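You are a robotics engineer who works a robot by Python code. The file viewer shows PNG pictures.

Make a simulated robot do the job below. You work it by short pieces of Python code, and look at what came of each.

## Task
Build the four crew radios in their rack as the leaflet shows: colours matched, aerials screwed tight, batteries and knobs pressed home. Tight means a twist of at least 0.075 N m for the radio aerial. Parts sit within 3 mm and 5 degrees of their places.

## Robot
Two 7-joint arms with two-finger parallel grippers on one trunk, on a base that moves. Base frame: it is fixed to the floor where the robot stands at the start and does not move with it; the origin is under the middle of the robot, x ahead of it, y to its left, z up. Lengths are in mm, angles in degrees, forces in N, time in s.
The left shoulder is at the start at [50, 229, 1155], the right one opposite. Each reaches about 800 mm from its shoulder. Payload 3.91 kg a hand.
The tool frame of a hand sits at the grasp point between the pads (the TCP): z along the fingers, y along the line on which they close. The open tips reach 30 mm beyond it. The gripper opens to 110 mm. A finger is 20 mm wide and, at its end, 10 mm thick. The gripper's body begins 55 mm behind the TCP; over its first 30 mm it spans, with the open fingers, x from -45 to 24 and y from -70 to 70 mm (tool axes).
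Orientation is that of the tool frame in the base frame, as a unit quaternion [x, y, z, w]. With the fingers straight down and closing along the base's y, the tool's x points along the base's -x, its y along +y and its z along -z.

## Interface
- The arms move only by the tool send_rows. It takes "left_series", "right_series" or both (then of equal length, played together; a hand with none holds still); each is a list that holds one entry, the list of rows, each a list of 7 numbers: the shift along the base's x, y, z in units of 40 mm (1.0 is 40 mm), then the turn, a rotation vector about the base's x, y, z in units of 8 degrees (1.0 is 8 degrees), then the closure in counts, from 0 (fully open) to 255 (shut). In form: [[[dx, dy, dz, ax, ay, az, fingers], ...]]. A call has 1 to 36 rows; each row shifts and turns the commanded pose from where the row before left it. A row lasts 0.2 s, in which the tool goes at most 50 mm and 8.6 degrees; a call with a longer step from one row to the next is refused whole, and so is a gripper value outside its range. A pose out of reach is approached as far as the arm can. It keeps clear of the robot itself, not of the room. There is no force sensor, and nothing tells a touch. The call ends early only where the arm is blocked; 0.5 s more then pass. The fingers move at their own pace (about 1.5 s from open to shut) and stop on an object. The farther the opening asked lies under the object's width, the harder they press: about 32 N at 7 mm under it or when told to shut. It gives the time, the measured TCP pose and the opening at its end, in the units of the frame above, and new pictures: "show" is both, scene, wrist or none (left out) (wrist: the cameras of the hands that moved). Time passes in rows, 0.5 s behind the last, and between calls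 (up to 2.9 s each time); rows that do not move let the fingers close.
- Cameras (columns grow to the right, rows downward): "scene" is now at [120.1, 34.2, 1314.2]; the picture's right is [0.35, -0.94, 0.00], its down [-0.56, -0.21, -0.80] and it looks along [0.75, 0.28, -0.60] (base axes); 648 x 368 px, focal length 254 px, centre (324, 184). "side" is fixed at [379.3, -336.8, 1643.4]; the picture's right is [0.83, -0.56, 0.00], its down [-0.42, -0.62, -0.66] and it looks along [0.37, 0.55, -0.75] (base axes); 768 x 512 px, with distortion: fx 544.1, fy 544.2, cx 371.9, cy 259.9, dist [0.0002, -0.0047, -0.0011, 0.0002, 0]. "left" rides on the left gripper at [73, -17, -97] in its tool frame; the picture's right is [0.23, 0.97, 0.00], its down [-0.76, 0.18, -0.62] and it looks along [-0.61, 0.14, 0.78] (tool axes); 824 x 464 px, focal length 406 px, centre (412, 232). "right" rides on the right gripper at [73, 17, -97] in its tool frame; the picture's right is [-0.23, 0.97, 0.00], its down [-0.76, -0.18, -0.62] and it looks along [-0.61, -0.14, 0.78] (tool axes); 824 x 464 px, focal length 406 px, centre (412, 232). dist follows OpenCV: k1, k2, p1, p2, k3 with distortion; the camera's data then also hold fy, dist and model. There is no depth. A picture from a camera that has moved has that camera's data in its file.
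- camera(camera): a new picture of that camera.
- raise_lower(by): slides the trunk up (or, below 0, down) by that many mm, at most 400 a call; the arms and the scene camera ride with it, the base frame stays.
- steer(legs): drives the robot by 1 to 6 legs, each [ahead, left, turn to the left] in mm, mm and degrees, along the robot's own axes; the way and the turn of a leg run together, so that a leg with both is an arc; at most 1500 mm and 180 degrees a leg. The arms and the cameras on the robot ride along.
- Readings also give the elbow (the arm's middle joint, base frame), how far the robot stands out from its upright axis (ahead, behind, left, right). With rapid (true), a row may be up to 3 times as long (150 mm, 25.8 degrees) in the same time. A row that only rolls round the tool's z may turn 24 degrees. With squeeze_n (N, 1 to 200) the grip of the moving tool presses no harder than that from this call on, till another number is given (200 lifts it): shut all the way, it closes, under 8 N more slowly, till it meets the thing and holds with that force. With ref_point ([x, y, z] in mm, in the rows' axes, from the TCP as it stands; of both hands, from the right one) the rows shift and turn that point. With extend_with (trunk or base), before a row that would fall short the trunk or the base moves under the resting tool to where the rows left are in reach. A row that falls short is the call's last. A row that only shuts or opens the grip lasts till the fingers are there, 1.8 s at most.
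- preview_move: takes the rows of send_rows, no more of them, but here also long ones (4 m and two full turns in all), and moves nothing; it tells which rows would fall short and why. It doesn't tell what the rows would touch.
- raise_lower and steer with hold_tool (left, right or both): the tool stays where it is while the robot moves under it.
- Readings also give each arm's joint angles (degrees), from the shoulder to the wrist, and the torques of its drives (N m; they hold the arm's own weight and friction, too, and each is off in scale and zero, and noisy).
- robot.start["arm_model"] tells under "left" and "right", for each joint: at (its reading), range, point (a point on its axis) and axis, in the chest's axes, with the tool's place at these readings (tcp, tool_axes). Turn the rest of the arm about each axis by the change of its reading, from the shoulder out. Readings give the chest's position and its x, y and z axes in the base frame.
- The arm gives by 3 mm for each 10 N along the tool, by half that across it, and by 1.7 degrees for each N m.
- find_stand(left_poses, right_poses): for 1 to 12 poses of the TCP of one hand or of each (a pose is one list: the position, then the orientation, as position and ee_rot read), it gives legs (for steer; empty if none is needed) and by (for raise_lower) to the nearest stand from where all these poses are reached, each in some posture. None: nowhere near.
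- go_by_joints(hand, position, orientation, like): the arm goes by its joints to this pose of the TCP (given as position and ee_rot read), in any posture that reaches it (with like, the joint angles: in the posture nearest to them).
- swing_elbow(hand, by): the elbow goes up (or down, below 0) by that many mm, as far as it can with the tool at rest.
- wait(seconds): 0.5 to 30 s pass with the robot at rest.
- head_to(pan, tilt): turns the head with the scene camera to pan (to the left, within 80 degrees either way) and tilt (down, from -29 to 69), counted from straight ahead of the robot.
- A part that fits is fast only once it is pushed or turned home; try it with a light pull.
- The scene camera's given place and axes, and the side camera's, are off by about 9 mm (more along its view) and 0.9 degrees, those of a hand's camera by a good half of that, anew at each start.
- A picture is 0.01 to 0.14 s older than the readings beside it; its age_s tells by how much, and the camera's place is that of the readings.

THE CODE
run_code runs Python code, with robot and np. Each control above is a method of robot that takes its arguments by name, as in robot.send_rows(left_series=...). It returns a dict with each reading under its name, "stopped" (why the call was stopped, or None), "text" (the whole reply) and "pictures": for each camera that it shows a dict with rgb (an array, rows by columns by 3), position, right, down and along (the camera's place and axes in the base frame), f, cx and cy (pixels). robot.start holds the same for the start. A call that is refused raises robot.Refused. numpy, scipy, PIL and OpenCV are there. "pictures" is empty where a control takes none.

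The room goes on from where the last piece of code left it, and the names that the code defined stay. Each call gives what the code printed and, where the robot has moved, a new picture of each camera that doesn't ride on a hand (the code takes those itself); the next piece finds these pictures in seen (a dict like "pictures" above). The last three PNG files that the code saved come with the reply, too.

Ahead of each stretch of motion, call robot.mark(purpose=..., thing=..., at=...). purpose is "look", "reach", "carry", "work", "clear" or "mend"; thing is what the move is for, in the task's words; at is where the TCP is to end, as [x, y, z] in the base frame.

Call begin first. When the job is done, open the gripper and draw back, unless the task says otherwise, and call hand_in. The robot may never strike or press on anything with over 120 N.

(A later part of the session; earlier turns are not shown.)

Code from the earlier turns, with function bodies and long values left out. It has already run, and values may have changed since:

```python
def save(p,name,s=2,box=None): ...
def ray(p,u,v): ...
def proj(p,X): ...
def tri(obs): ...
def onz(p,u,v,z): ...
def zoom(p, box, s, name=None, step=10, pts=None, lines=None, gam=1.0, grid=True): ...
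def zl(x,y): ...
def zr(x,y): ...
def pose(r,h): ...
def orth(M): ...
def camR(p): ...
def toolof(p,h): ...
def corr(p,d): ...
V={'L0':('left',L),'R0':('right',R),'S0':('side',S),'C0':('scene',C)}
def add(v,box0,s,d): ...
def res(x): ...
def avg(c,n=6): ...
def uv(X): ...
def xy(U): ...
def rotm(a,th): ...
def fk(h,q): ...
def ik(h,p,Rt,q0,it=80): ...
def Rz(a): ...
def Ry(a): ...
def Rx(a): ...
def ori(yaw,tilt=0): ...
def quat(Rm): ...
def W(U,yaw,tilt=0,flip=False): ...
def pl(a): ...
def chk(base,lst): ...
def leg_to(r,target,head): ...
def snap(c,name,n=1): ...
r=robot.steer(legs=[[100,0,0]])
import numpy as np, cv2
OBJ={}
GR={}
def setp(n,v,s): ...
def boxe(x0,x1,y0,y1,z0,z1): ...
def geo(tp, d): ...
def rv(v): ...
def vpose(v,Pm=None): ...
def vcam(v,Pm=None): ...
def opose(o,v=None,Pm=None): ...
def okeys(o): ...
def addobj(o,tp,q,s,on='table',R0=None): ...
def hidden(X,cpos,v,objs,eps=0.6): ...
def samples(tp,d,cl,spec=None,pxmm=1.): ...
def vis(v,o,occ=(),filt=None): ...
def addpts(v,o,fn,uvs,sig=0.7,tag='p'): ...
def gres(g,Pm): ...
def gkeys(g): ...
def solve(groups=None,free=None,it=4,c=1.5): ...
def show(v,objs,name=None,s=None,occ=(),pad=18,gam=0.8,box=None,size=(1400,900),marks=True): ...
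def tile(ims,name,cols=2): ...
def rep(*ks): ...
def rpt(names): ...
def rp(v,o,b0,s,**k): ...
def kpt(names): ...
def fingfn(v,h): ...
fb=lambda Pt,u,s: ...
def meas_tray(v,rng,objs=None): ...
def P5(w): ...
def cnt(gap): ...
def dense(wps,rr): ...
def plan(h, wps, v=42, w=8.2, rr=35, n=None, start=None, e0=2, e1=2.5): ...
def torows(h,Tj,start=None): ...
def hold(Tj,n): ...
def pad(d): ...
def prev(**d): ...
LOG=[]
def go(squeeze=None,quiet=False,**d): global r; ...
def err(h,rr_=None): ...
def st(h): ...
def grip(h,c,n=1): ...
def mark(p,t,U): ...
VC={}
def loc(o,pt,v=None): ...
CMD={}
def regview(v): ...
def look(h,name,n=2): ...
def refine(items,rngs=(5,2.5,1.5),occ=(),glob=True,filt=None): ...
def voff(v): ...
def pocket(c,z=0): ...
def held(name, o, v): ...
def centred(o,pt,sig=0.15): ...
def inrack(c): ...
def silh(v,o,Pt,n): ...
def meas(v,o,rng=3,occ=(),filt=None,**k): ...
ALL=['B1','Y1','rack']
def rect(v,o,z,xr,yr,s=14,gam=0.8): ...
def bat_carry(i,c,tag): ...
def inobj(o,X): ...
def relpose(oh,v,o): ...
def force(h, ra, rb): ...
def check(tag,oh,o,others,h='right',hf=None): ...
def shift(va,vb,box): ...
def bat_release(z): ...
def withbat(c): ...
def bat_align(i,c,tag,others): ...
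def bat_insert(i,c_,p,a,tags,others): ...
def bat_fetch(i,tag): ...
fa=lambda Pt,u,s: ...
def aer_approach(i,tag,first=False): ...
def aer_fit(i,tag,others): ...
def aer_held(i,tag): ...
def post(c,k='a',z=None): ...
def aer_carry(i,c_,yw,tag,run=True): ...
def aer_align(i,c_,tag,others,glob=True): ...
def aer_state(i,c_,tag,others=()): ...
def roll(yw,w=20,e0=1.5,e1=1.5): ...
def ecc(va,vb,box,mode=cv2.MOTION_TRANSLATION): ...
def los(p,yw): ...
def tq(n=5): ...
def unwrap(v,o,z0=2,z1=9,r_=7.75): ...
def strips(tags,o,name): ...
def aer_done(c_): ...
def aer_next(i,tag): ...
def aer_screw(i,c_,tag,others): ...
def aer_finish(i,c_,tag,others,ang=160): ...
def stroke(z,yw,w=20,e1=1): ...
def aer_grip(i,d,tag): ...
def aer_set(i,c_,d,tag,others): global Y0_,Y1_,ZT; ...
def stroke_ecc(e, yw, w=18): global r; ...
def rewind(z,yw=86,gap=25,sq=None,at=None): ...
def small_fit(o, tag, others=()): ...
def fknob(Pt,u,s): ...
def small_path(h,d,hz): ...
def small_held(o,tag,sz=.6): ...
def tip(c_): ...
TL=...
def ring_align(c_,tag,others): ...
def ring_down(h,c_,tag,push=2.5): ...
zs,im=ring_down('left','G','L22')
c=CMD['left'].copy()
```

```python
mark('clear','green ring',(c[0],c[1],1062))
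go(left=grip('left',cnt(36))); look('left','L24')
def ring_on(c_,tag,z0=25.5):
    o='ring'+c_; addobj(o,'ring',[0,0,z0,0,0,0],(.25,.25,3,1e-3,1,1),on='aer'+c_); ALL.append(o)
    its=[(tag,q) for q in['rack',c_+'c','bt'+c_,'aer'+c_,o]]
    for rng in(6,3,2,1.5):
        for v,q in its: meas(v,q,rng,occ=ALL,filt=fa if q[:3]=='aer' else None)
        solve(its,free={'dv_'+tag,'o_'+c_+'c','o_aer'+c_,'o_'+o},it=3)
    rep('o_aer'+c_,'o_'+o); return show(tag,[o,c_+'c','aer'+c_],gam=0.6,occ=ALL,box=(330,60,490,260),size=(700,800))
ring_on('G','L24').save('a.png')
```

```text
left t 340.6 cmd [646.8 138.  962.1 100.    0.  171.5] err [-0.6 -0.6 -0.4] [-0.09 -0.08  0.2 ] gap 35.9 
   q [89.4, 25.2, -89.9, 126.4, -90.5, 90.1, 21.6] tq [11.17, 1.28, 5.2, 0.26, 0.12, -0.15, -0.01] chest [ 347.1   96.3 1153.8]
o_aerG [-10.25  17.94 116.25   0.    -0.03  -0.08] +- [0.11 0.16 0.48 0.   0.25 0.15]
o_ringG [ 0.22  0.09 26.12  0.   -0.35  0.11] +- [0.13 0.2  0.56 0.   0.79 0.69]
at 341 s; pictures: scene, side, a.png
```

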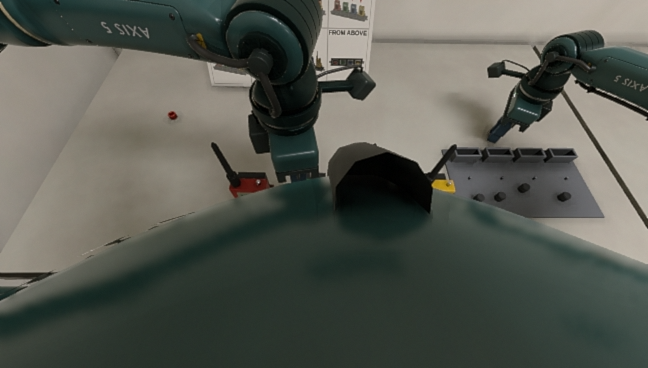

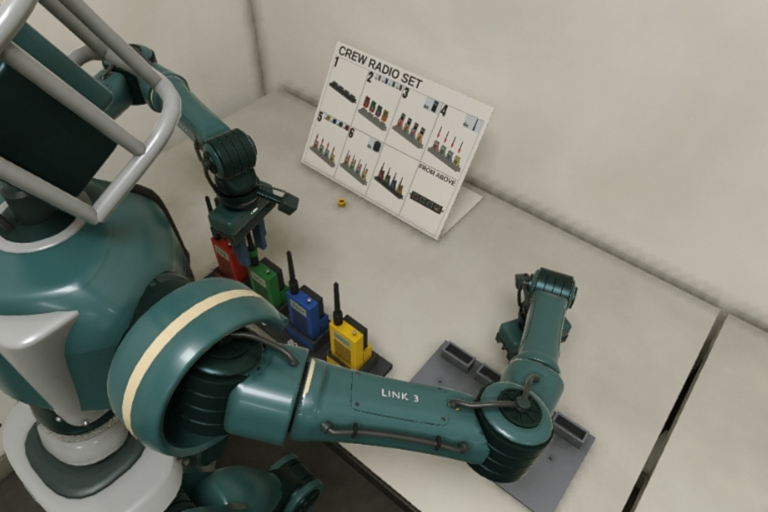

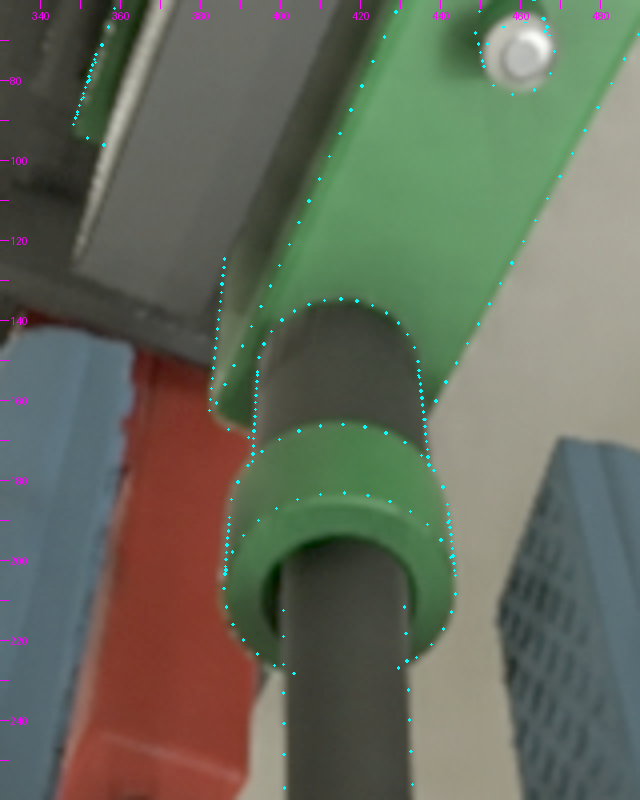

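```python
c=CMD['left'].copy(); g=loc('rR',(0,0,0))
TL=plan('left',[(c[0],c[1],1066,c[3],0),(750,310,1066,95,0),(g[0],g[1],960,90,0),(g[0],g[1],842,90,0)],rr=[14,60,60],v=42,e1=3.5)
c=CMD['right'].copy(); t=tip('B')
TRr=plan('right',[(c[0],c[1],950,c[3],0),(780,-120,1064,-110,0),(t[0],t[1],1064,-100,0),(t[0],t[1],t[2]+37,-100,0)],rr=[70,60,10],v=33,e1=4)
prev(left=TL,right=TRr); print(len(TL),len(TRr))
mark('carry','blue ring (left hand on to the red ring)',TRr[-1]); go(left=TL,right=TRr); look('left','L25'); look('right','R89')
dR=small_fit('rR','L25'); d=ring_align('B','R89',['Y'])
tile([show('R89',['rBh','Bc','btB','aerB','Yc','btY','aerY'],gam=0.6,occ=ALL,box=(250,0,600,330),size=(800,800)),show('L25',['rR'],size=(500,500),pad=50,gam=0.6)],'a.png')
```

```text
21 rows; every row is in reach
18 21
left t 345.2 cmd [906.7 473.  842.   90.    0.  171.5] err [-2.   2.1  1.7] [-0.07  0.09  0.12] gap 35.9 
   q [74.5, 46.7, -86.1, 62.1, -95.8, 78.7, -74.1] tq [14.04, 3.73, 5.03, 0.46, 0.2, -0.18, -0.06] chest [ 346.3   96.3 1154.1]
right t 345.2 cmd [ 644.9   37.3 1048.6 -100.     0.   255. ] err [-1.4  1.7 -2. ] [0.   0.   0.02] gap 18.0 
   q [97.0, 26.9, -79.1, 126.0, -76.6, 97.6, 20.3] tq [7.72, 1.64, 3.39, 0.1, -0.21, -0.24, -0.01] chest [ 346.3   96.3 1154.1]
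rR - tool [  1.32  -1.62 -61.75] tool off [-1.28  1.53  0.84]
tip - ring [ 1.52 -1.93 -4.39] collar - ring [  1.69  -1.65 -79.88] tool off (array([-1.01,  1.22, -0.87]), array([ 0.03, -0.03,  0.04]))
o_rBh [ -0.37   0.21 -31.45   0.     0.07   0.69] +- [0.26 0.12 0.45 0.   0.36 0.63]
o_Bc [  0.49 -49.65  13.69  -1.56   0.14  -0.04] +- [0.17 0.27 0.28 0.15 0.12 0.1 ]
o_Yc [   0.61 -150.31   14.04   -1.63   -0.03   -0.15] +- [0.21 0.48 0.29 0.23 0.15 0.13]
o_aerB [-10.33  18.06 116.09   0.     0.08  -0.08] +- [0.12 0.17 0.69 0.   0.25 0.16]
o_aerY [-10.11  18.07 115.71   0.     0.     0.  ] +- [0.]
at 345 s; pictures: scene, side, a.png
```

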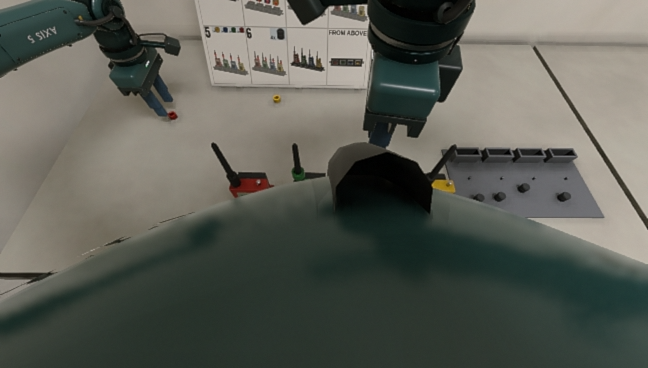

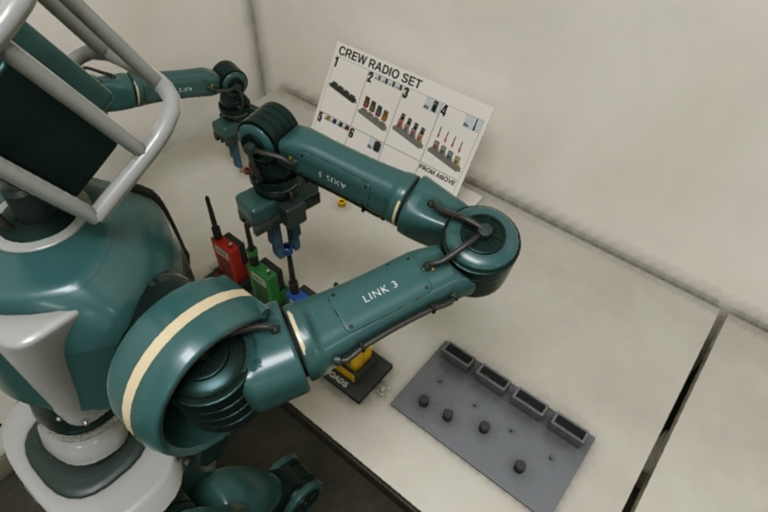

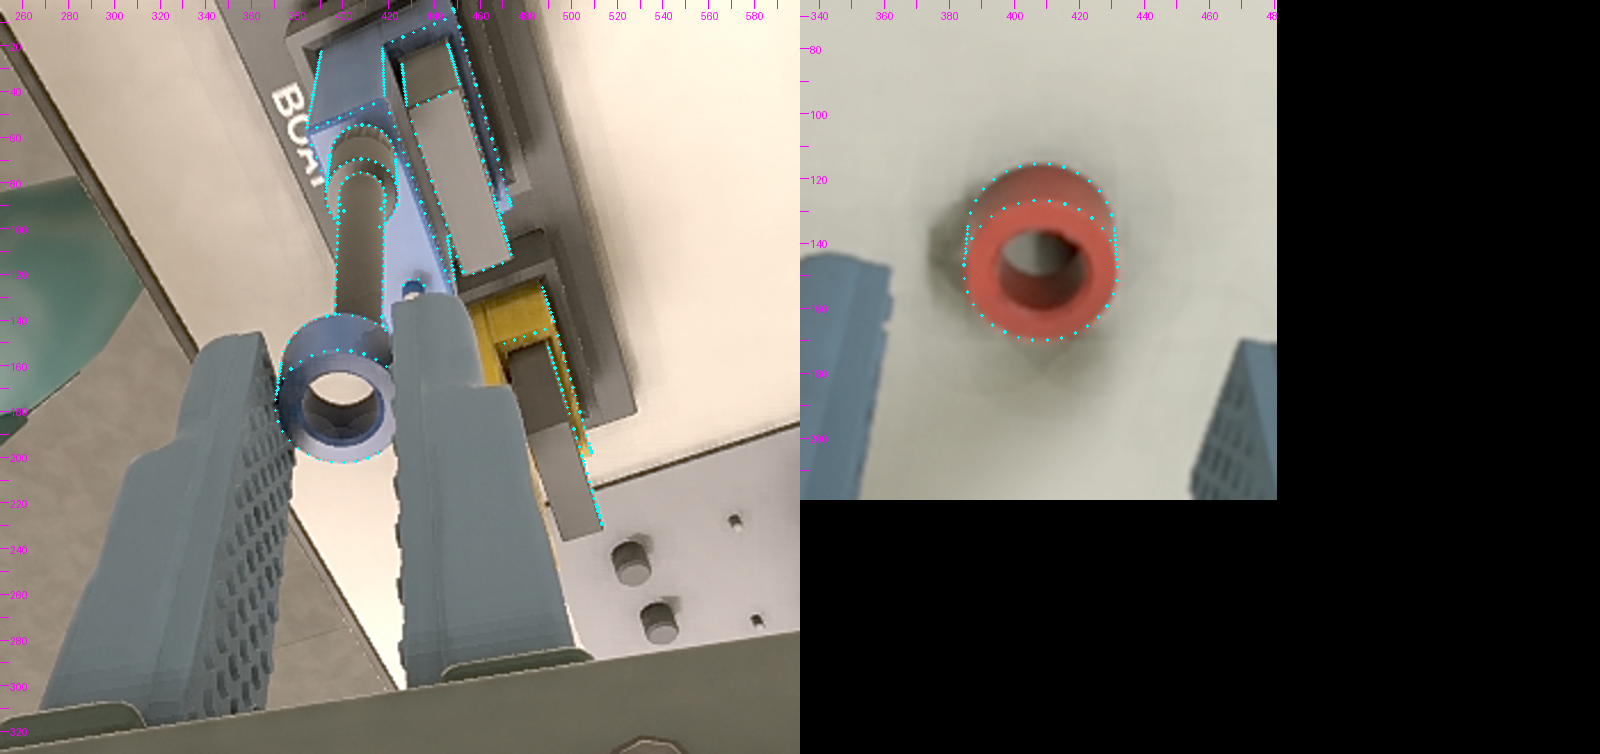

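```python
def ring_down(h,c_,tag,v0,push=1.5,also={}):
    oh='r'+c_+'h'; c=CMD[h].copy()
    d1=tip(c_)-loc(oh,(0,0,0),v0); d2=loc('aer'+c_,(0,0,25.5))-loc(oh,(0,0,0),v0); zs=c[2]+d2[2]
    mark('carry',{'G':'green','R':'red','B':'blue','Y':'yellow'}[c_]+' ring',(c[0]+d2[0],c[1]+d2[1],zs))
    T1=plan(h,[(c[0]+d1[0],c[1]+d1[1],c[2]-2,c[3],c[4]),(c[0]+d1[0],c[1]+d1[1],c[2]-16,c[3],c[4])],v=6,rr=1,e1=1)
    T2=plan(h,[(c[0]+d2[0],c[1]+d2[1],zs-push,c[3],c[4])],v=14,start=T1[-1],e0=1.5,e1=4)
    go(**{h:np.r_[T1,T2]},**also); look(h,tag)
    its=[(tag,q) for q in['rack',c_+'c','bt'+c_]]; refine(its,rngs=(5,2.5,1.5),occ=ALL+[oh],glob=False)
    for k in its: GR.pop(k,None)
    e=loc(oh,(0,0,0),tag)-loc('aer'+c_,(0,0,25.5)); print('ring above collar',e,'tool off',voff(tag)[0])
    return e,show(tag,[oh,c_+'c','aer'+c_],gam=0.6,occ=ALL,box=(320,40,500,320),size=(700,800))
A=small_path('left',dR,32.3); A=np.r_[A,np.repeat(A[-1:],3,0)]
e,im=ring_down('right','B','R90','R89',also=dict(left=A)); look('left','L26'); small_held('rR','L26')
assert e[2]<3
mark('clear','blue ring',(*CMD['right'][:2],1062)); go(right=grip('right',cnt(36))); look('right','R91')
tile([im,ring_on('B','R91'),show('L26',['rRh'],size=(500,500),pad=50,gam=0.6)],'a.png',3)
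```

```text
right t 347.9 cmd [ 646.5   35.6  967.2 -100.     0.   255. ] err [-0.1  1.7  3. ] [0.   0.   0.02] gap 18.0 
   q [88.5, 28.1, -87.4, 128.1, -89.9, 92.3, 19.7] tq [7.18, 1.03, 1.94, 0.66, -0.66, -0.05, 0.0] chest [ 345.5   96.3 1155.3]
left t 347.9 cmd [908.  471.4 812.6  90.    0.  255. ] err [-1.4  0.2  1. ] [-0.07  0.09  0.12] gap 17.8 
   q [71.7, 44.4, -86.5, 58.3, -96.2, 75.4, -75.4] tq [13.84, 3.27, 4.67, 0.24, 0.19, -0.2, -0.06] chest [ 345.5   96.3 1155.3]
ring above collar [ 0.56 -0.03  2.4 ] tool off [-0.45  1.27  3.03]
o_rRh [  0.2    0.01 -32.25   0.    -0.01   0.13] +- [0.29 0.12 0.48 0.   0.38 0.79]
right t 348.7 cmd [ 646.5   35.6  967.2 -100.     0.   171.5] err [ 0.5  1.2 -1.5] [0.   0.   0.02] gap 35.6 
   q [88.2, 28.1, -87.7, 128.0, -90.4, 92.1, 19.5] tq [8.31, 1.12, 3.52, 1.32, -0.09, -0.16, -0.02] chest [ 345.7   95.8 1154.3]
o_aerB [-10.24  18.11 116.65   0.    -0.07   0.05] +- [0.1  0.15 0.51 0.   0.24 0.15]
o_ringB [ 0.36 -0.14 26.58  0.    0.22 -0.21] +- [0.12 0.19 0.63 0.   0.77 0.63]
at 349 s; pictures: scene, side, a.png
```

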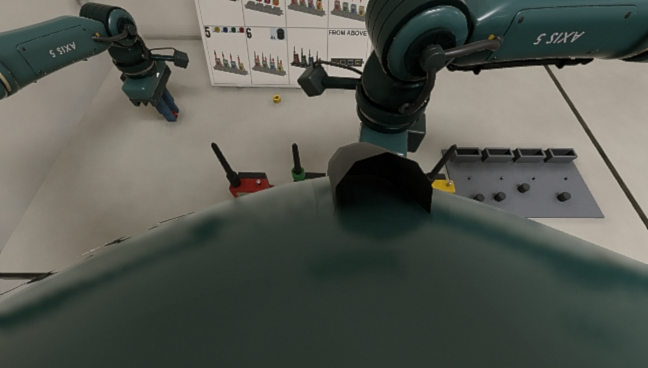

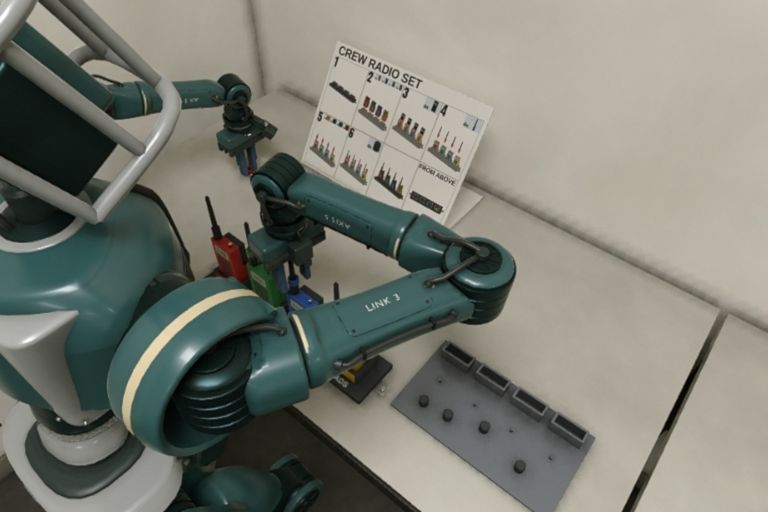

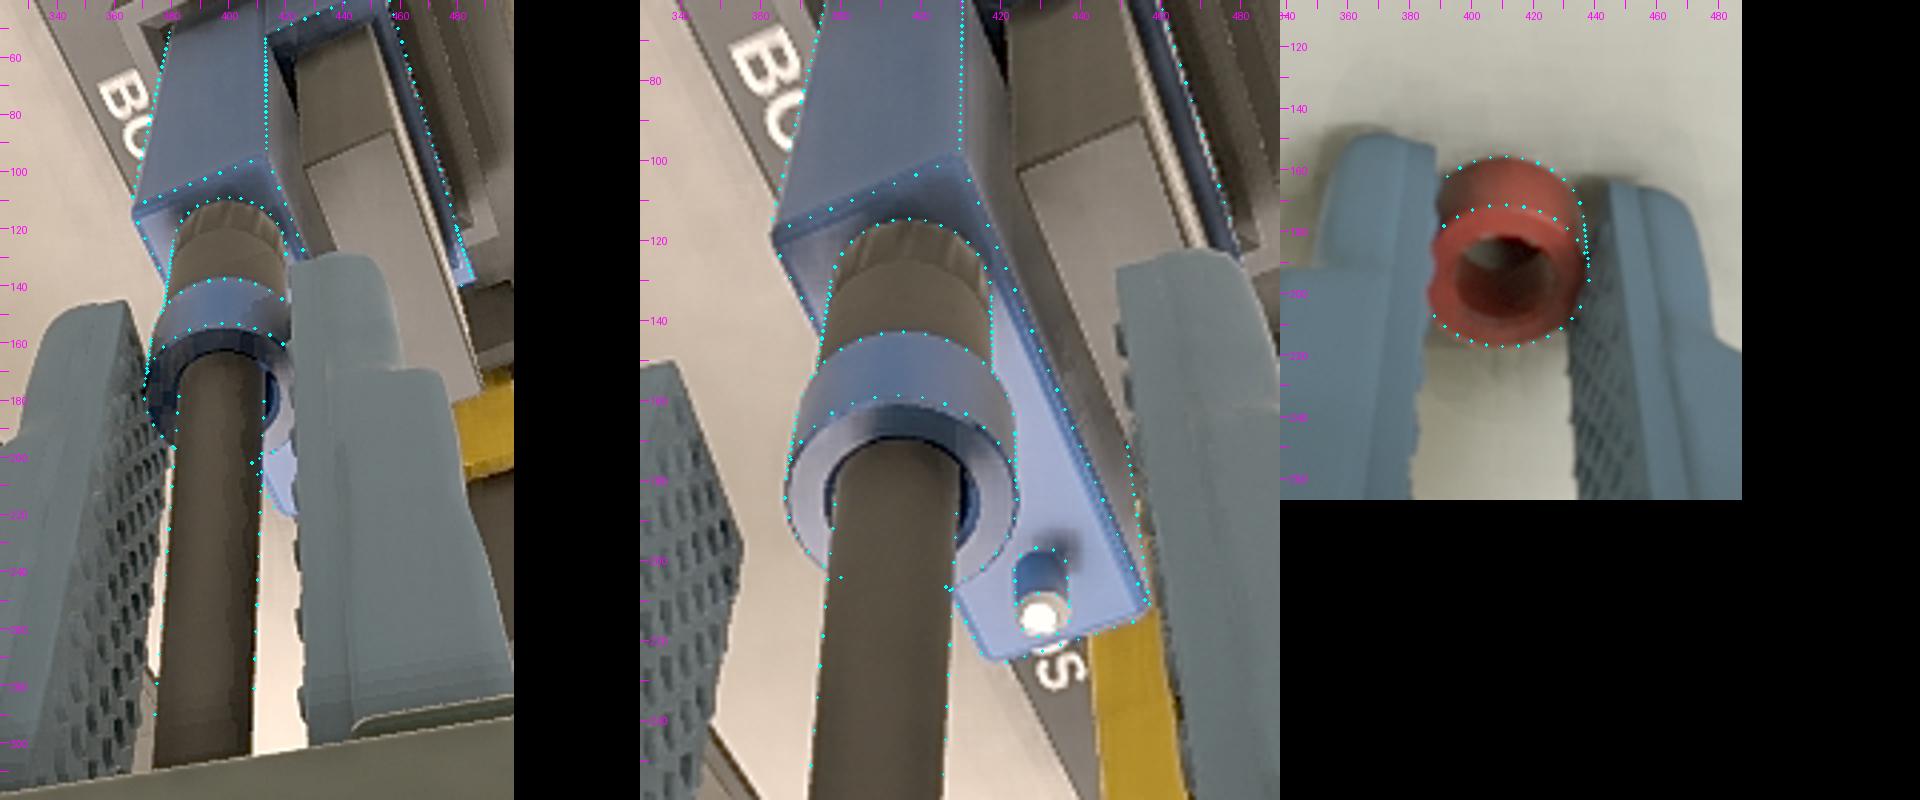

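```python
c=CMD['right'].copy(); k=loc('k1',(0,0,0))
TRr=plan('right',[(c[0],c[1],1066,c[3],0),(k[0],k[1],1066,-90,0,cnt(34)),(k[0],k[1],848,-90,0)],rr=[14,45],v=42,e1=3.5)
c=CMD['left'].copy(); t=tip('R')
TL=plan('left',[(c[0],c[1],950,c[3],0),(750,340,1064,95,0),(t[0],t[1],1064,100,0),(t[0],t[1],t[2]+38,100,0)],rr=[70,60,10],v=34,e1=4)
prev(left=TL,right=TRr); print(len(TL),len(TRr))
mark('carry','red ring (right hand on to the first knob)',TL[-1]); go(left=TL,right=TRr); look('left','L27'); look('right','R92')
d=ring_align('R','L27',[])
tile([show('L27',['rRh','Rc','btR','aerR'],gam=0.6,occ=ALL,box=(250,0,600,330),size=(800,800)),show('R92',['k1','k2'],size=(800,800),pad=30,gam=0.5)],'a.png')
```

```text
18 rows; every row is in reach
18 16
left t 352.7 cmd [ 645.1  236.6 1049.7  100.     0.   255. ] err [0.3 1.3 0.3] [ 0.    0.   -0.15] gap 17.8 
   q [96.9, 45.9, -77.4, 134.0, -74.2, 99.0, 10.0] tq [8.94, 1.22, 4.5, -1.38, 0.09, -0.17, -0.1] chest [ 345.7   96.3 1155.7]
right t 352.7 cmd [ 678.1 -225.4  848.   -90.     0.   176.2] err [1.1 1.9 0.2] [-0.14  0.18 -0.04] gap 34.7 
   q [66.9, 76.8, -89.4, 124.4, -107.0, 75.3, -40.4] tq [5.06, 5.76, 3.21, 2.67, -0.08, -0.13, -0.04] chest [ 345.7   96.3 1155.7]
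tip - ring [ 0.9   0.2  -5.61] collar - ring [  1.14   0.18 -81.11] tool off (array([-0.6 ,  0.2 , -0.15]), array([-0.06,  0.01, -0.11]))
o_rRh [  0.24  -0.1  -32.4    0.    -0.11  -0.02] +- [0.3  0.12 0.45 0.   0.37 0.72]
o_Rc [  0.27 149.98  13.84  -0.58  -0.02  -0.15] +- [0.16 0.31 0.28 0.16 0.13 0.1 ]
o_aerR [ -9.96  18.19 115.59   0.     0.01  -0.03] +- [0.12 0.17 0.66 0.   0.26 0.17]
at 353 s; pictures: scene, side, a.png
```

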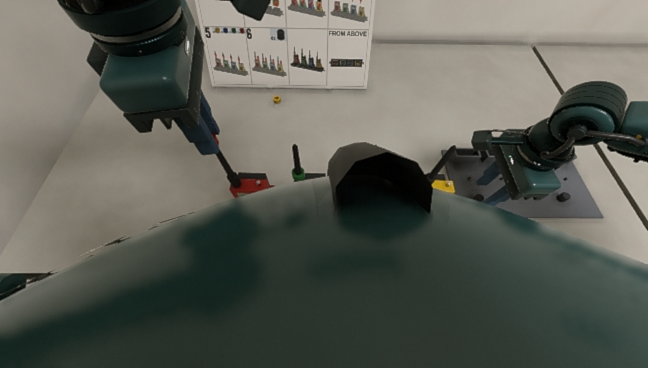

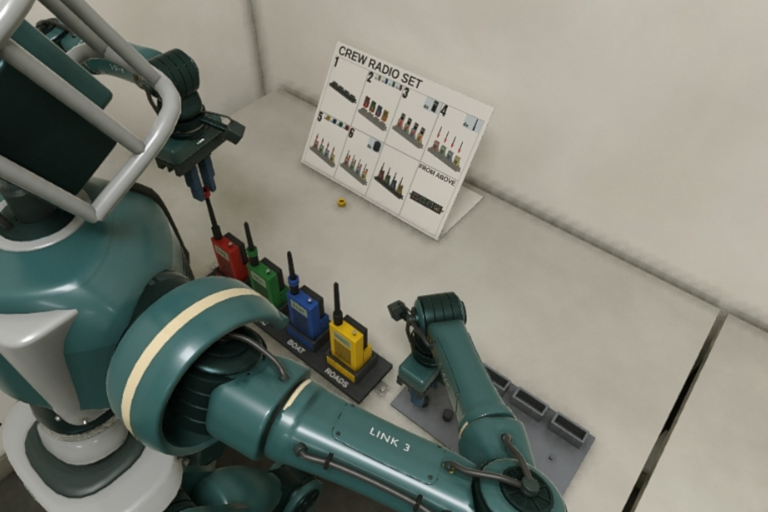

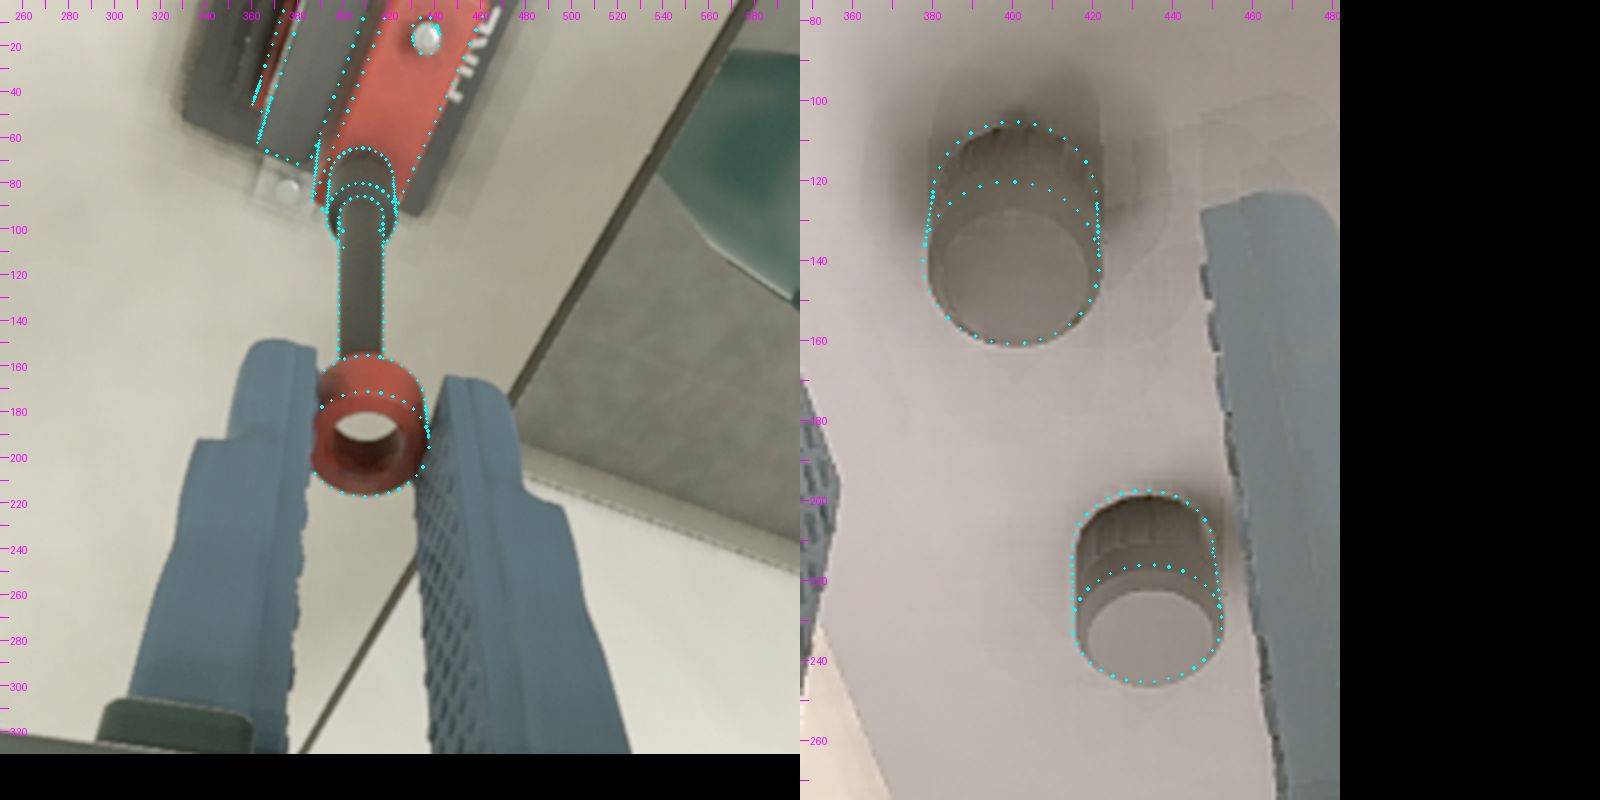

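```python
import inspect
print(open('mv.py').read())
e,im=ring_down('left','R','L28','L27')
```

```text
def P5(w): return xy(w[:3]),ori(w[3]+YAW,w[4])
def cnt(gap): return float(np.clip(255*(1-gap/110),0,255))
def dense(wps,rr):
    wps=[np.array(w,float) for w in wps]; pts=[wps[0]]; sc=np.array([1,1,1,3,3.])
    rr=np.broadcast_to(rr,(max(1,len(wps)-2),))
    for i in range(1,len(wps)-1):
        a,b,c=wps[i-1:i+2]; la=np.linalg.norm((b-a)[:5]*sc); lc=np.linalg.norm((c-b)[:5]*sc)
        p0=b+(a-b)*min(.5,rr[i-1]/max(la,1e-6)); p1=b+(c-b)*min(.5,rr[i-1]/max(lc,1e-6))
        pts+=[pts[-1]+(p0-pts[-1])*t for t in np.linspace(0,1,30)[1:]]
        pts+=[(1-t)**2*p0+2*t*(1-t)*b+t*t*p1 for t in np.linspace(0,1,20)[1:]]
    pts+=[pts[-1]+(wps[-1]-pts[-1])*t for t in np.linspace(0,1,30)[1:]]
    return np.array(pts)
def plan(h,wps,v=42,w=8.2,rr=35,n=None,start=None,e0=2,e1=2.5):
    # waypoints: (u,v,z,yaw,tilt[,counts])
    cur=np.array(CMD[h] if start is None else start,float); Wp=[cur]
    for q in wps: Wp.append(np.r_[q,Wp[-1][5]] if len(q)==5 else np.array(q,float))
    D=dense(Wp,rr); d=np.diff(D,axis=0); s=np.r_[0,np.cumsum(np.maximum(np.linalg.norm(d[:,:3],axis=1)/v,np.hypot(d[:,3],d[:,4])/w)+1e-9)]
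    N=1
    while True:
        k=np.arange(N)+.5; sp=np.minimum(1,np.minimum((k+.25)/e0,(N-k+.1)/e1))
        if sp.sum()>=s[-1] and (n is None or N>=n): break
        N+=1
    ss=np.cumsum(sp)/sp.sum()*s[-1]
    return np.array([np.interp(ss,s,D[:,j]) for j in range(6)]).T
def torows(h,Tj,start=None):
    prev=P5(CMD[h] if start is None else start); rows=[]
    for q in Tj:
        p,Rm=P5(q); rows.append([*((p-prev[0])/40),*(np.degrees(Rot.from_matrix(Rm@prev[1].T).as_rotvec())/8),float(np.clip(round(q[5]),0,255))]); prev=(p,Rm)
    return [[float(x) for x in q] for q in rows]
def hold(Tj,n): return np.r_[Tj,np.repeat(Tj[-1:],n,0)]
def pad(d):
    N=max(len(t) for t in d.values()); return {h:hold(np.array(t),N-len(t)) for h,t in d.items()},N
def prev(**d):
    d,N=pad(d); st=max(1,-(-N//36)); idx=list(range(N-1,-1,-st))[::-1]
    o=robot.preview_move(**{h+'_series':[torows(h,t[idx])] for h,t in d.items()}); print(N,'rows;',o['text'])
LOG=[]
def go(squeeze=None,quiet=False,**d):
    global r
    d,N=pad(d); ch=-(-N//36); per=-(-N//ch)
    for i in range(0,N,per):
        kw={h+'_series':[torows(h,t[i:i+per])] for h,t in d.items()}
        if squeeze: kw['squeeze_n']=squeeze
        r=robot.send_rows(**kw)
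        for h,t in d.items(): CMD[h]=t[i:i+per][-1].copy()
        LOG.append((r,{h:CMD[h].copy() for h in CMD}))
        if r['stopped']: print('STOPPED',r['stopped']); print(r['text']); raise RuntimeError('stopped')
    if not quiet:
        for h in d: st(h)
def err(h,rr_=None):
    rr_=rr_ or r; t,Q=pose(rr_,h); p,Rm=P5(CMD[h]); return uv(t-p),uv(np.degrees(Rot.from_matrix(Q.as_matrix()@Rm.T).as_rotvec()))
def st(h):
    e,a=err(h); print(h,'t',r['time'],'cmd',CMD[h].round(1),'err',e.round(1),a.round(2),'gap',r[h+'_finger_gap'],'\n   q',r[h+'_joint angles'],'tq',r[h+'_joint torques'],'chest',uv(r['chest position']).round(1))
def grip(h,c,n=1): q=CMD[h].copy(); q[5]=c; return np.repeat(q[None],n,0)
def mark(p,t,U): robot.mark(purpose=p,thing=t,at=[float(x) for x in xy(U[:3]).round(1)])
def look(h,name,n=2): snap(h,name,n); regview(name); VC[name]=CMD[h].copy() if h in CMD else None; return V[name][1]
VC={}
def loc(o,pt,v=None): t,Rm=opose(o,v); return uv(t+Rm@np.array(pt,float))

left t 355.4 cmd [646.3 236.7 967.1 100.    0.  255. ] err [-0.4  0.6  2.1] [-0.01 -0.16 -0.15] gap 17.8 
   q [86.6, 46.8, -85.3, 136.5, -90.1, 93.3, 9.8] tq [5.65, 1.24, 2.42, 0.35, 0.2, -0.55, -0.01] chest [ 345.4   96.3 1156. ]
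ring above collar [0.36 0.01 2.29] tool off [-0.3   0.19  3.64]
at 355 s; pictures: scene, side
```

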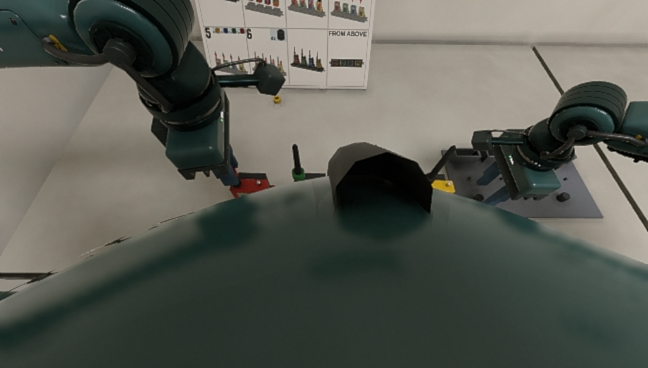

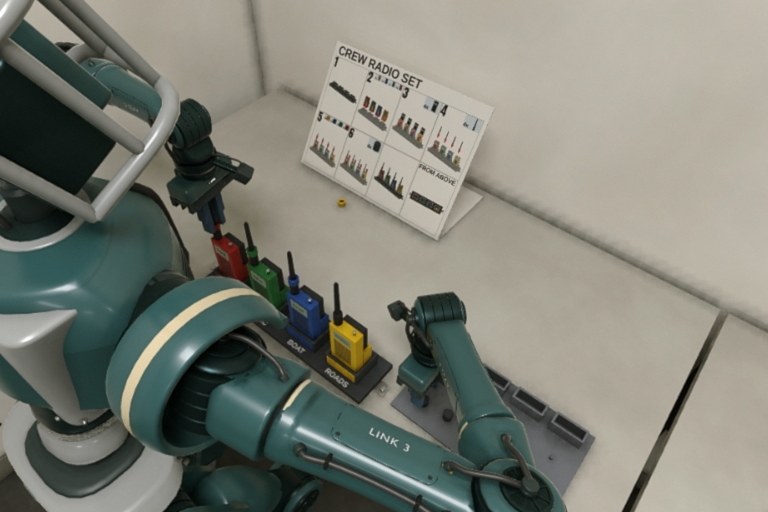

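```python
assert e[2]<3
c=CMD['left'].copy()
mark('clear','red ring',(c[0],c[1],1066))
go(left=grip('left',cnt(36))); look('left','L29'); im=ring_on('R','L29')
print(loc('rY',(0,0,0)), OBJ['rY'])
y=loc('rY',(0,0,0))
for yaw,tilt in[(90,0),(100,0),(80,0),(90,10),(90,-10)]:
    T=plan('left',[(c[0],c[1],1066,100,0),(760,y[1],1040,yaw,tilt),(y[0],y[1],900,yaw,tilt),(y[0],y[1],812,yaw,tilt)])
    print(yaw,tilt); prev(left=T)
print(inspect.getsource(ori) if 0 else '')
print(ori(90,10).round(2), ori(90,0).round(2))
```

```text
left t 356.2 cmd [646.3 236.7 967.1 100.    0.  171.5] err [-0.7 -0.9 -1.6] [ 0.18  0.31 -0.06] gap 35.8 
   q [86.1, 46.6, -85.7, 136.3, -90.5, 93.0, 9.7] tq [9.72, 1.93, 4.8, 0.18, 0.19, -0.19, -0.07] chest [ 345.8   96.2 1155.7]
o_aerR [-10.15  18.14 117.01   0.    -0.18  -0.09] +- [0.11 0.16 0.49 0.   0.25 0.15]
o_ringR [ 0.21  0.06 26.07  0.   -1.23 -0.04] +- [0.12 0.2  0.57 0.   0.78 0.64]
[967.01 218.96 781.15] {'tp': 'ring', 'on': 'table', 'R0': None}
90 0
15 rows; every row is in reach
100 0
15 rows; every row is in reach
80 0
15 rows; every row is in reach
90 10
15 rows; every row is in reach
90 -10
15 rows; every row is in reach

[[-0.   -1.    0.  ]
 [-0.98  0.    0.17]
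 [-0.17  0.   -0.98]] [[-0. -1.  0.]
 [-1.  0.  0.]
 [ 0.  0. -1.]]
at 356 s; pictures: scene, side
```

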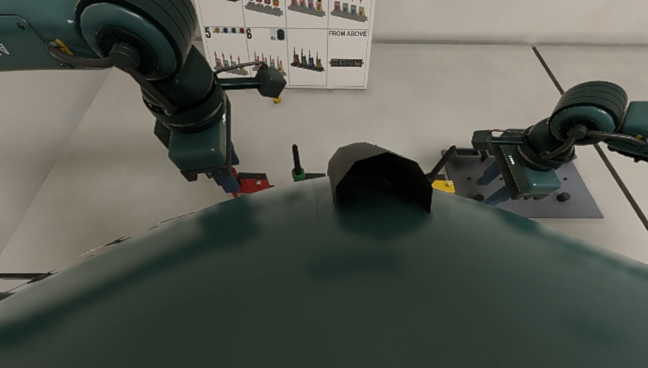

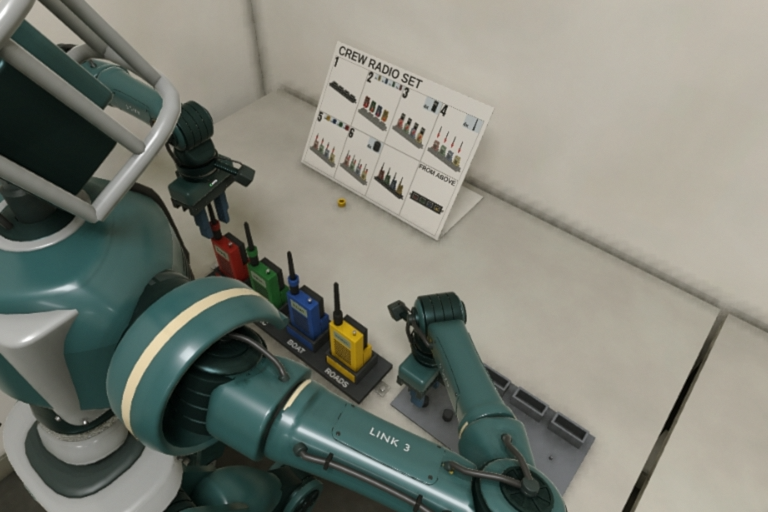

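```python
sv=[k for k in V if V[k][0]=='side'][-1]; q=vcam(sv)
def ray(px): return q['along']+q['right']*(px[0]-q['cx'])/q['f']+q['down']*(px[1]-q['cy'])/q['f']
P0=uv(q['position'])
for b,t in[((302,162),(338,42)),((438,238),(493,108))]:
    d=uv(ray(b)); B=P0+d*(781.5-P0[2])/d[2]; d=uv(ray(t)); T=P0+d*(B[1]-P0[1])/d[1]; print(B,T,np.degrees(np.arctan2(T[0]-B[0],T[2]-B[2])))
ty=tip('Y'); print(ty)
for yaw in(0,20,45,60,90):
    T=plan('left',[(c[0],c[1],1066,100,0),(760,y[1],1040,(100+yaw)/2,0),(y[0],y[1],900,yaw,0),(y[0],y[1],812,yaw,0),(y[0],y[1],860,yaw,0),(800,100,1064,(100+yaw)/2,0),(ty[0],ty[1],1064,100,0),(ty[0],ty[1],965,100,0)])
    print(yaw); prev(left=T)
```

```text
[1021.35  401.03  781.5 ] [1171.42  401.03 1040.13] 30.12387711526373
[1022.59  -16.59  781.5 ] [1168.94  -16.59 1039.49] 29.564881332788
[ 645.79  -63.11 1011.87]
0
34 rows; every row is in reach
20
32 rows; every row is in reach
45
30 rows; every row is in reach
60
30 rows; every row is in reach
90
30 rows; every row is in reach
at 356 s; pictures: scene, side
```

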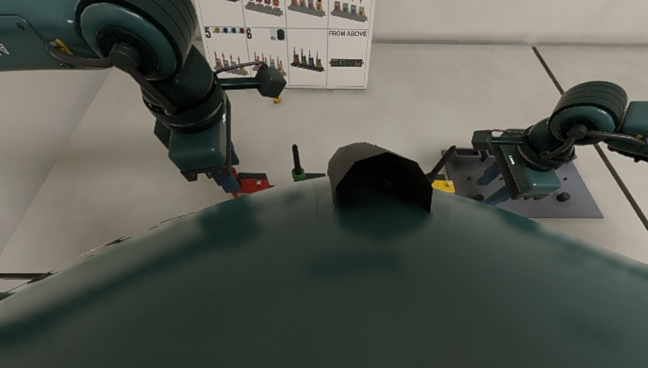

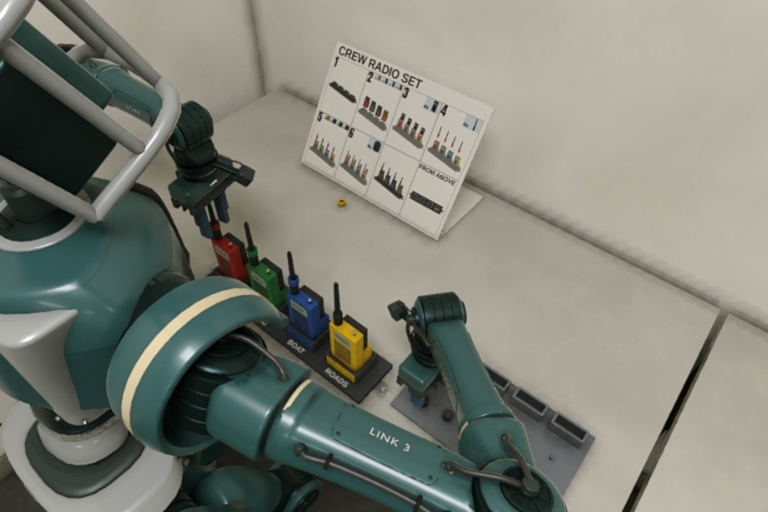

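```python
print([k for k in r.keys()])
ek=[k for k in r if 'elbow' in k]; print(ek)
for rr_,cm in LOG[-14:]:
    print(rr_['time'],cm['left'].round(0),uv(np.array(rr_[ek[0]])).round(0))
far=sorted(LOG,key=lambda x:-x[1]['left'][0])[:8]
for rr_,cm in far:
    t,Rr,pts,axs=fk('left',rr_['left_joint angles'])
    print(rr_['time'],cm['left'].round(0),uv(np.array(rr_[ek[0]])).round(0))
t,Rr,pts,axs=fk('left',r['left_joint angles']); print(t,pts)
```

```text
['stopped', 'text', 'time', 'left_position', 'left_ee_rot', 'left_finger_gap', 'left_joint angles', 'left_joint torques', 'left_elbow', 'right_position', 'right_ee_rot', 'right_finger_gap', 'right_joint angles', 'right_joint torques', 'right_elbow', "left joints allow a turn about the tool's z of", 'trunk travel left (down, up)', 'robot x, y, heading', 'stands out', 'chest position', 'chest axes', 'head pan, tilt', 'pictures']
['left_elbow', 'right_elbow']
325.2 [647. 488. 880. 120.   0. 162.] [ 400.  635. 1153.]
325.7 [647. 488. 880. 120.   0. 162.] [ 400.  635. 1153.]
329.7 [646. 488. 842. 120.   0. 172.] [ 409.  635. 1149.]
332.1 [647. 488. 813. 120.   0. 255.] [ 423.  633. 1142.]
336.0 [ 646.  137. 1049.  100.    0.  255.] [ 687.  431. 1198.]
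338.6 [647. 138. 966. 100.   0. 255.] [ 690.  438. 1160.]
339.6 [647. 138. 962. 100.   0. 255.] [ 689.  439. 1154.]
340.6 [647. 138. 962. 100.   0. 172.] [ 685.  437. 1152.]
345.2 [907. 473. 842.  90.   0. 172.] [ 620.  537. 1093.]
347.9 [908. 471. 813.  90.   0. 255.] [ 624.  523. 1080.]
348.7 [908. 471. 813.  90.   0. 255.] [ 624.  523. 1080.]
352.7 [ 645.  237. 1050.  100.    0.  255.] [ 628.  534. 1188.]
355.4 [646. 237. 967. 100.   0. 255.] [ 622.  537. 1145.]
356.2 [646. 237. 967. 100.   0. 172.] [ 625.  537. 1141.]
347.9 [908. 471. 813.  90.   0. 255.] [ 624.  523. 1080.]
348.7 [908. 471. 813.  90.   0. 255.] [ 624.  523. 1080.]
345.2 [907. 473. 842.  90.   0. 172.] [ 620.  537. 1093.]
38.5 [900. 411. 882.  71.   0. 255.] [ 623.  529. 1100.]
36.1 [900. 412. 950.  70.   0.  70.] [ 624.  536. 1130.]
10.6 [813. 267. 955.  30.   0.  70.] [ 643.  514. 1132.]
13.3 [812. 267. 881.  29.   0. 255.] [ 644.  513. 1098.]
22.0 [795. 544. 950.  60.   0.  70.] [ 505.  616. 1139.]
[ 298.41  141.28 -188.87] [[ 50.   164.6    0.  ]
 [ 50.   229.     0.  ]
 [113.77 296.58  -4.33]
 [277.09 440.49 -13.99]
 [297.77 344.83  -9.37]
 [299.32 141.08   1.13]
 [299.05 141.14 -53.87]]
at 356 s; pictures: none, as the robot has not moved
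```

```python
c=CMD['left'].copy(); y=loc('rY',(0,0,0))
mark('clear','red ring',(c[0],c[1],1066))
T1=plan('left',[(c[0],c[1],1075,100,0),(790,y[1],1050,96,0),(y[0],y[1],905,92,0),(y[0],y[1],842,92,0)],rr=[26,80,40])
print(T1.round(0))
k=int(np.argmax(T1[:,2]>1050))+1
mark('reach','yellow ring',(y[0],y[1],813))
go(left=T1); look('left','L30'); d=small_fit('rY','L30')
im=show('L30',['rY'],gam=0.7)
print(uv(np.array(r['left_elbow'])))
```

```text
[[ 646.  237.  982.  100.    0.  172.]
 [ 646.  237. 1017.  100.    0.  172.]
 [ 647.  237. 1057.  100.    0.  172.]
 [ 680.  233. 1069.   99.    0.  172.]
 [ 719.  228. 1062.   98.    0.  172.]
 [ 758.  224. 1052.   97.    0.  172.]
 [ 795.  221. 1037.   96.    0.  172.]
 [ 829.  219. 1016.   95.    0.  172.]
 [ 861.  219.  992.   94.    0.  172.]
 [ 892.  219.  967.   94.    0.  172.]
 [ 923.  219.  941.   93.    0.  172.]
 [ 952.  219.  914.   92.    0.  172.]
 [ 967.  219.  877.   92.    0.  172.]
 [ 967.  219.  852.   92.    0.  172.]
 [ 967.  219.  842.   92.    0.  172.]]
left t 359.7 cmd [967.  219.  842.   92.    0.  171.5] err [-2.3  0.2 -0.8] [0.11 0.23 0.09] gap 35.8 
   q [77.1, 8.0, -88.4, 36.7, -97.6, 79.9, -58.4] tq [17.02, 0.27, 3.22, 0.57, 0.13, -0.26, -0.09] chest [ 345.7   96.3 1156.1]
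rY - tool [  2.4   -0.29 -59.96] tool off [-2.04  0.36 -0.91]
[ 699.28  345.52 1087.4 ]
at 360 s; pictures: scene, side
```

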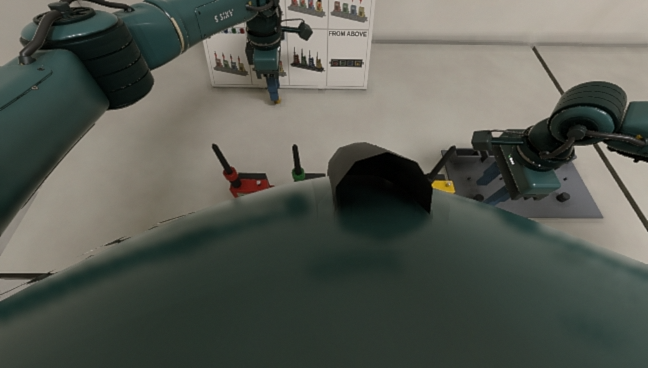

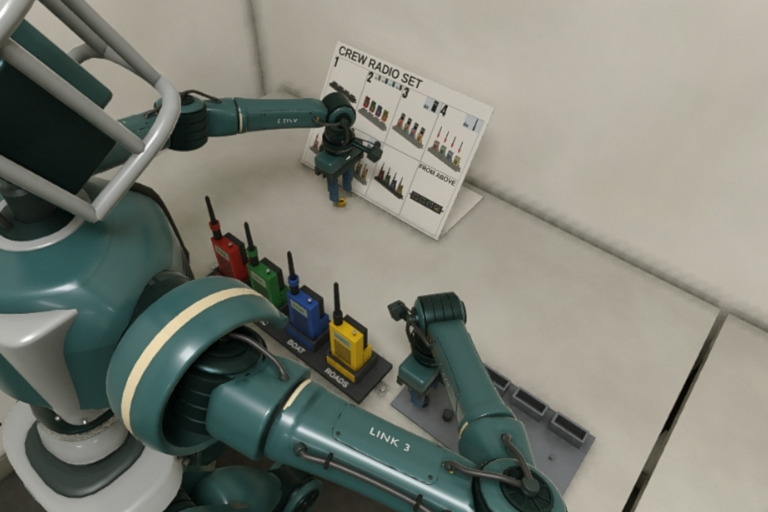

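```python
im=show('L30',['rY'],'a.png',gam=0.7,box=(300,40,560,260),size=(900,760)); print(type(im))
import os; print(sorted([(os.path.getmtime(f),f) for f in os.listdir('.') if f.endswith('png')])[-3:])
```

```text
<class 'PIL.Image.Image'>
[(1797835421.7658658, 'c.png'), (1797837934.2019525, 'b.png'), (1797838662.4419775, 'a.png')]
at 360 s; pictures: a.png
```

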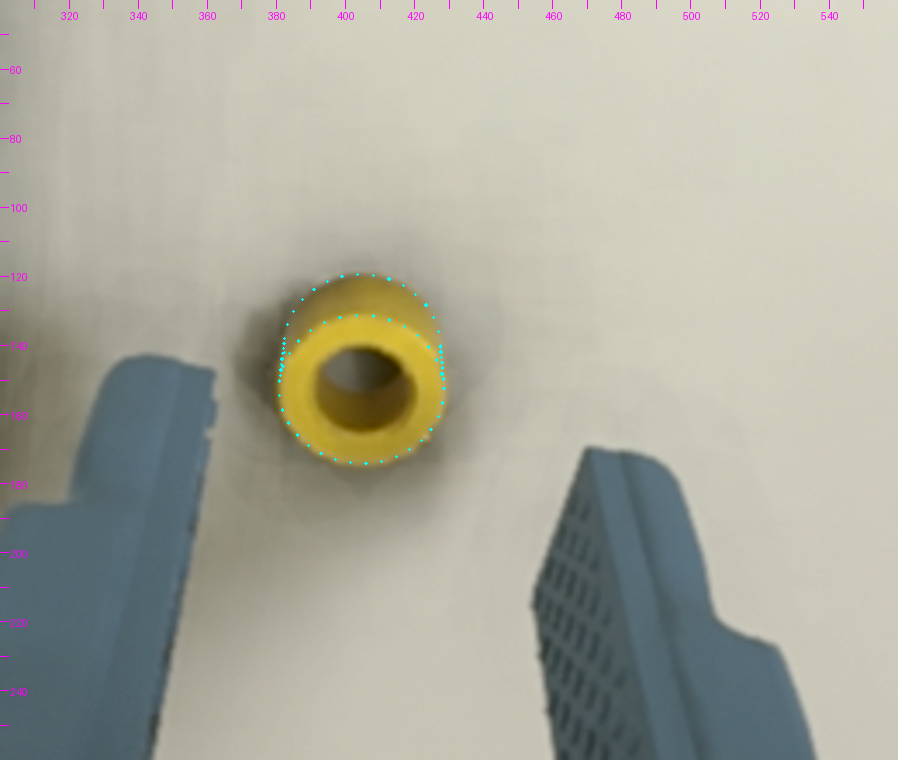

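```python
d2=d.copy(); d2[0]=1.5
go(left=small_path('left',d2,32.3),squeeze=20); look('left','L31'); small_held('rY','L31')
im=show('L31',['rYh'],'a.png',gam=0.7,box=(300,20,520,220),size=(900,800))
ty=tip('Y'); c=CMD['left'].copy()
TY=plan('left',[(c[0],c[1],880,92,0),(800,60,1064,97,0),(ty[0],ty[1],1072,100,0),(ty[0],ty[1],ty[2]+38,100,0)],rr=[40,80,20]); print(TY.round(0)); prev(left=TY)
```

```text
left t 362.0 cmd [968.5 218.7 814.3  92.    0.  255. ] err [-1.7  0.6 -0.6] [0.25 0.05 0.09] gap 18.0 
   q [74.7, 4.8, -88.7, 30.2, -97.9, 77.1, -61.7] tq [17.36, 0.62, 2.97, 0.75, 0.21, -0.17, -0.08] chest [ 345.8   96.3 1156.1]
o_rYh [  0.03   0.04 -32.81   0.    -0.05  -0.05] +- [0.29 0.12 0.48 0.   0.38 0.74]
[[ 969.  219.  829.   92.    0.  255.]
 [ 967.  217.  864.   92.    0.  255.]
 [ 952.  203.  898.   92.    0.  255.]
 [ 929.  182.  923.   93.    0.  255.]
 [ 906.  160.  948.   94.    0.  255.]
 [ 884.  139.  973.   95.    0.  255.]
 [ 861.  117.  998.   95.    0.  255.]
 [ 838.   96. 1022.   96.    0.  255.]
 [ 812.   73. 1043.   97.    0.  255.]
 [ 784.   48. 1057.   97.    0.  255.]
 [ 754.   23. 1065.   98.    0.  255.]
 [ 723.   -2. 1068.   98.    0.  255.]
 [ 692.  -26. 1070.   99.    0.  255.]
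 [ 660.  -51. 1071.  100.    0.  255.]
 [ 646.  -63. 1059.  100.    0.  255.]
 [ 646.  -63. 1050.  100.    0.  255.]]
16 rows; every row is in reach
at 362 s; pictures: scene, side, a.png
```

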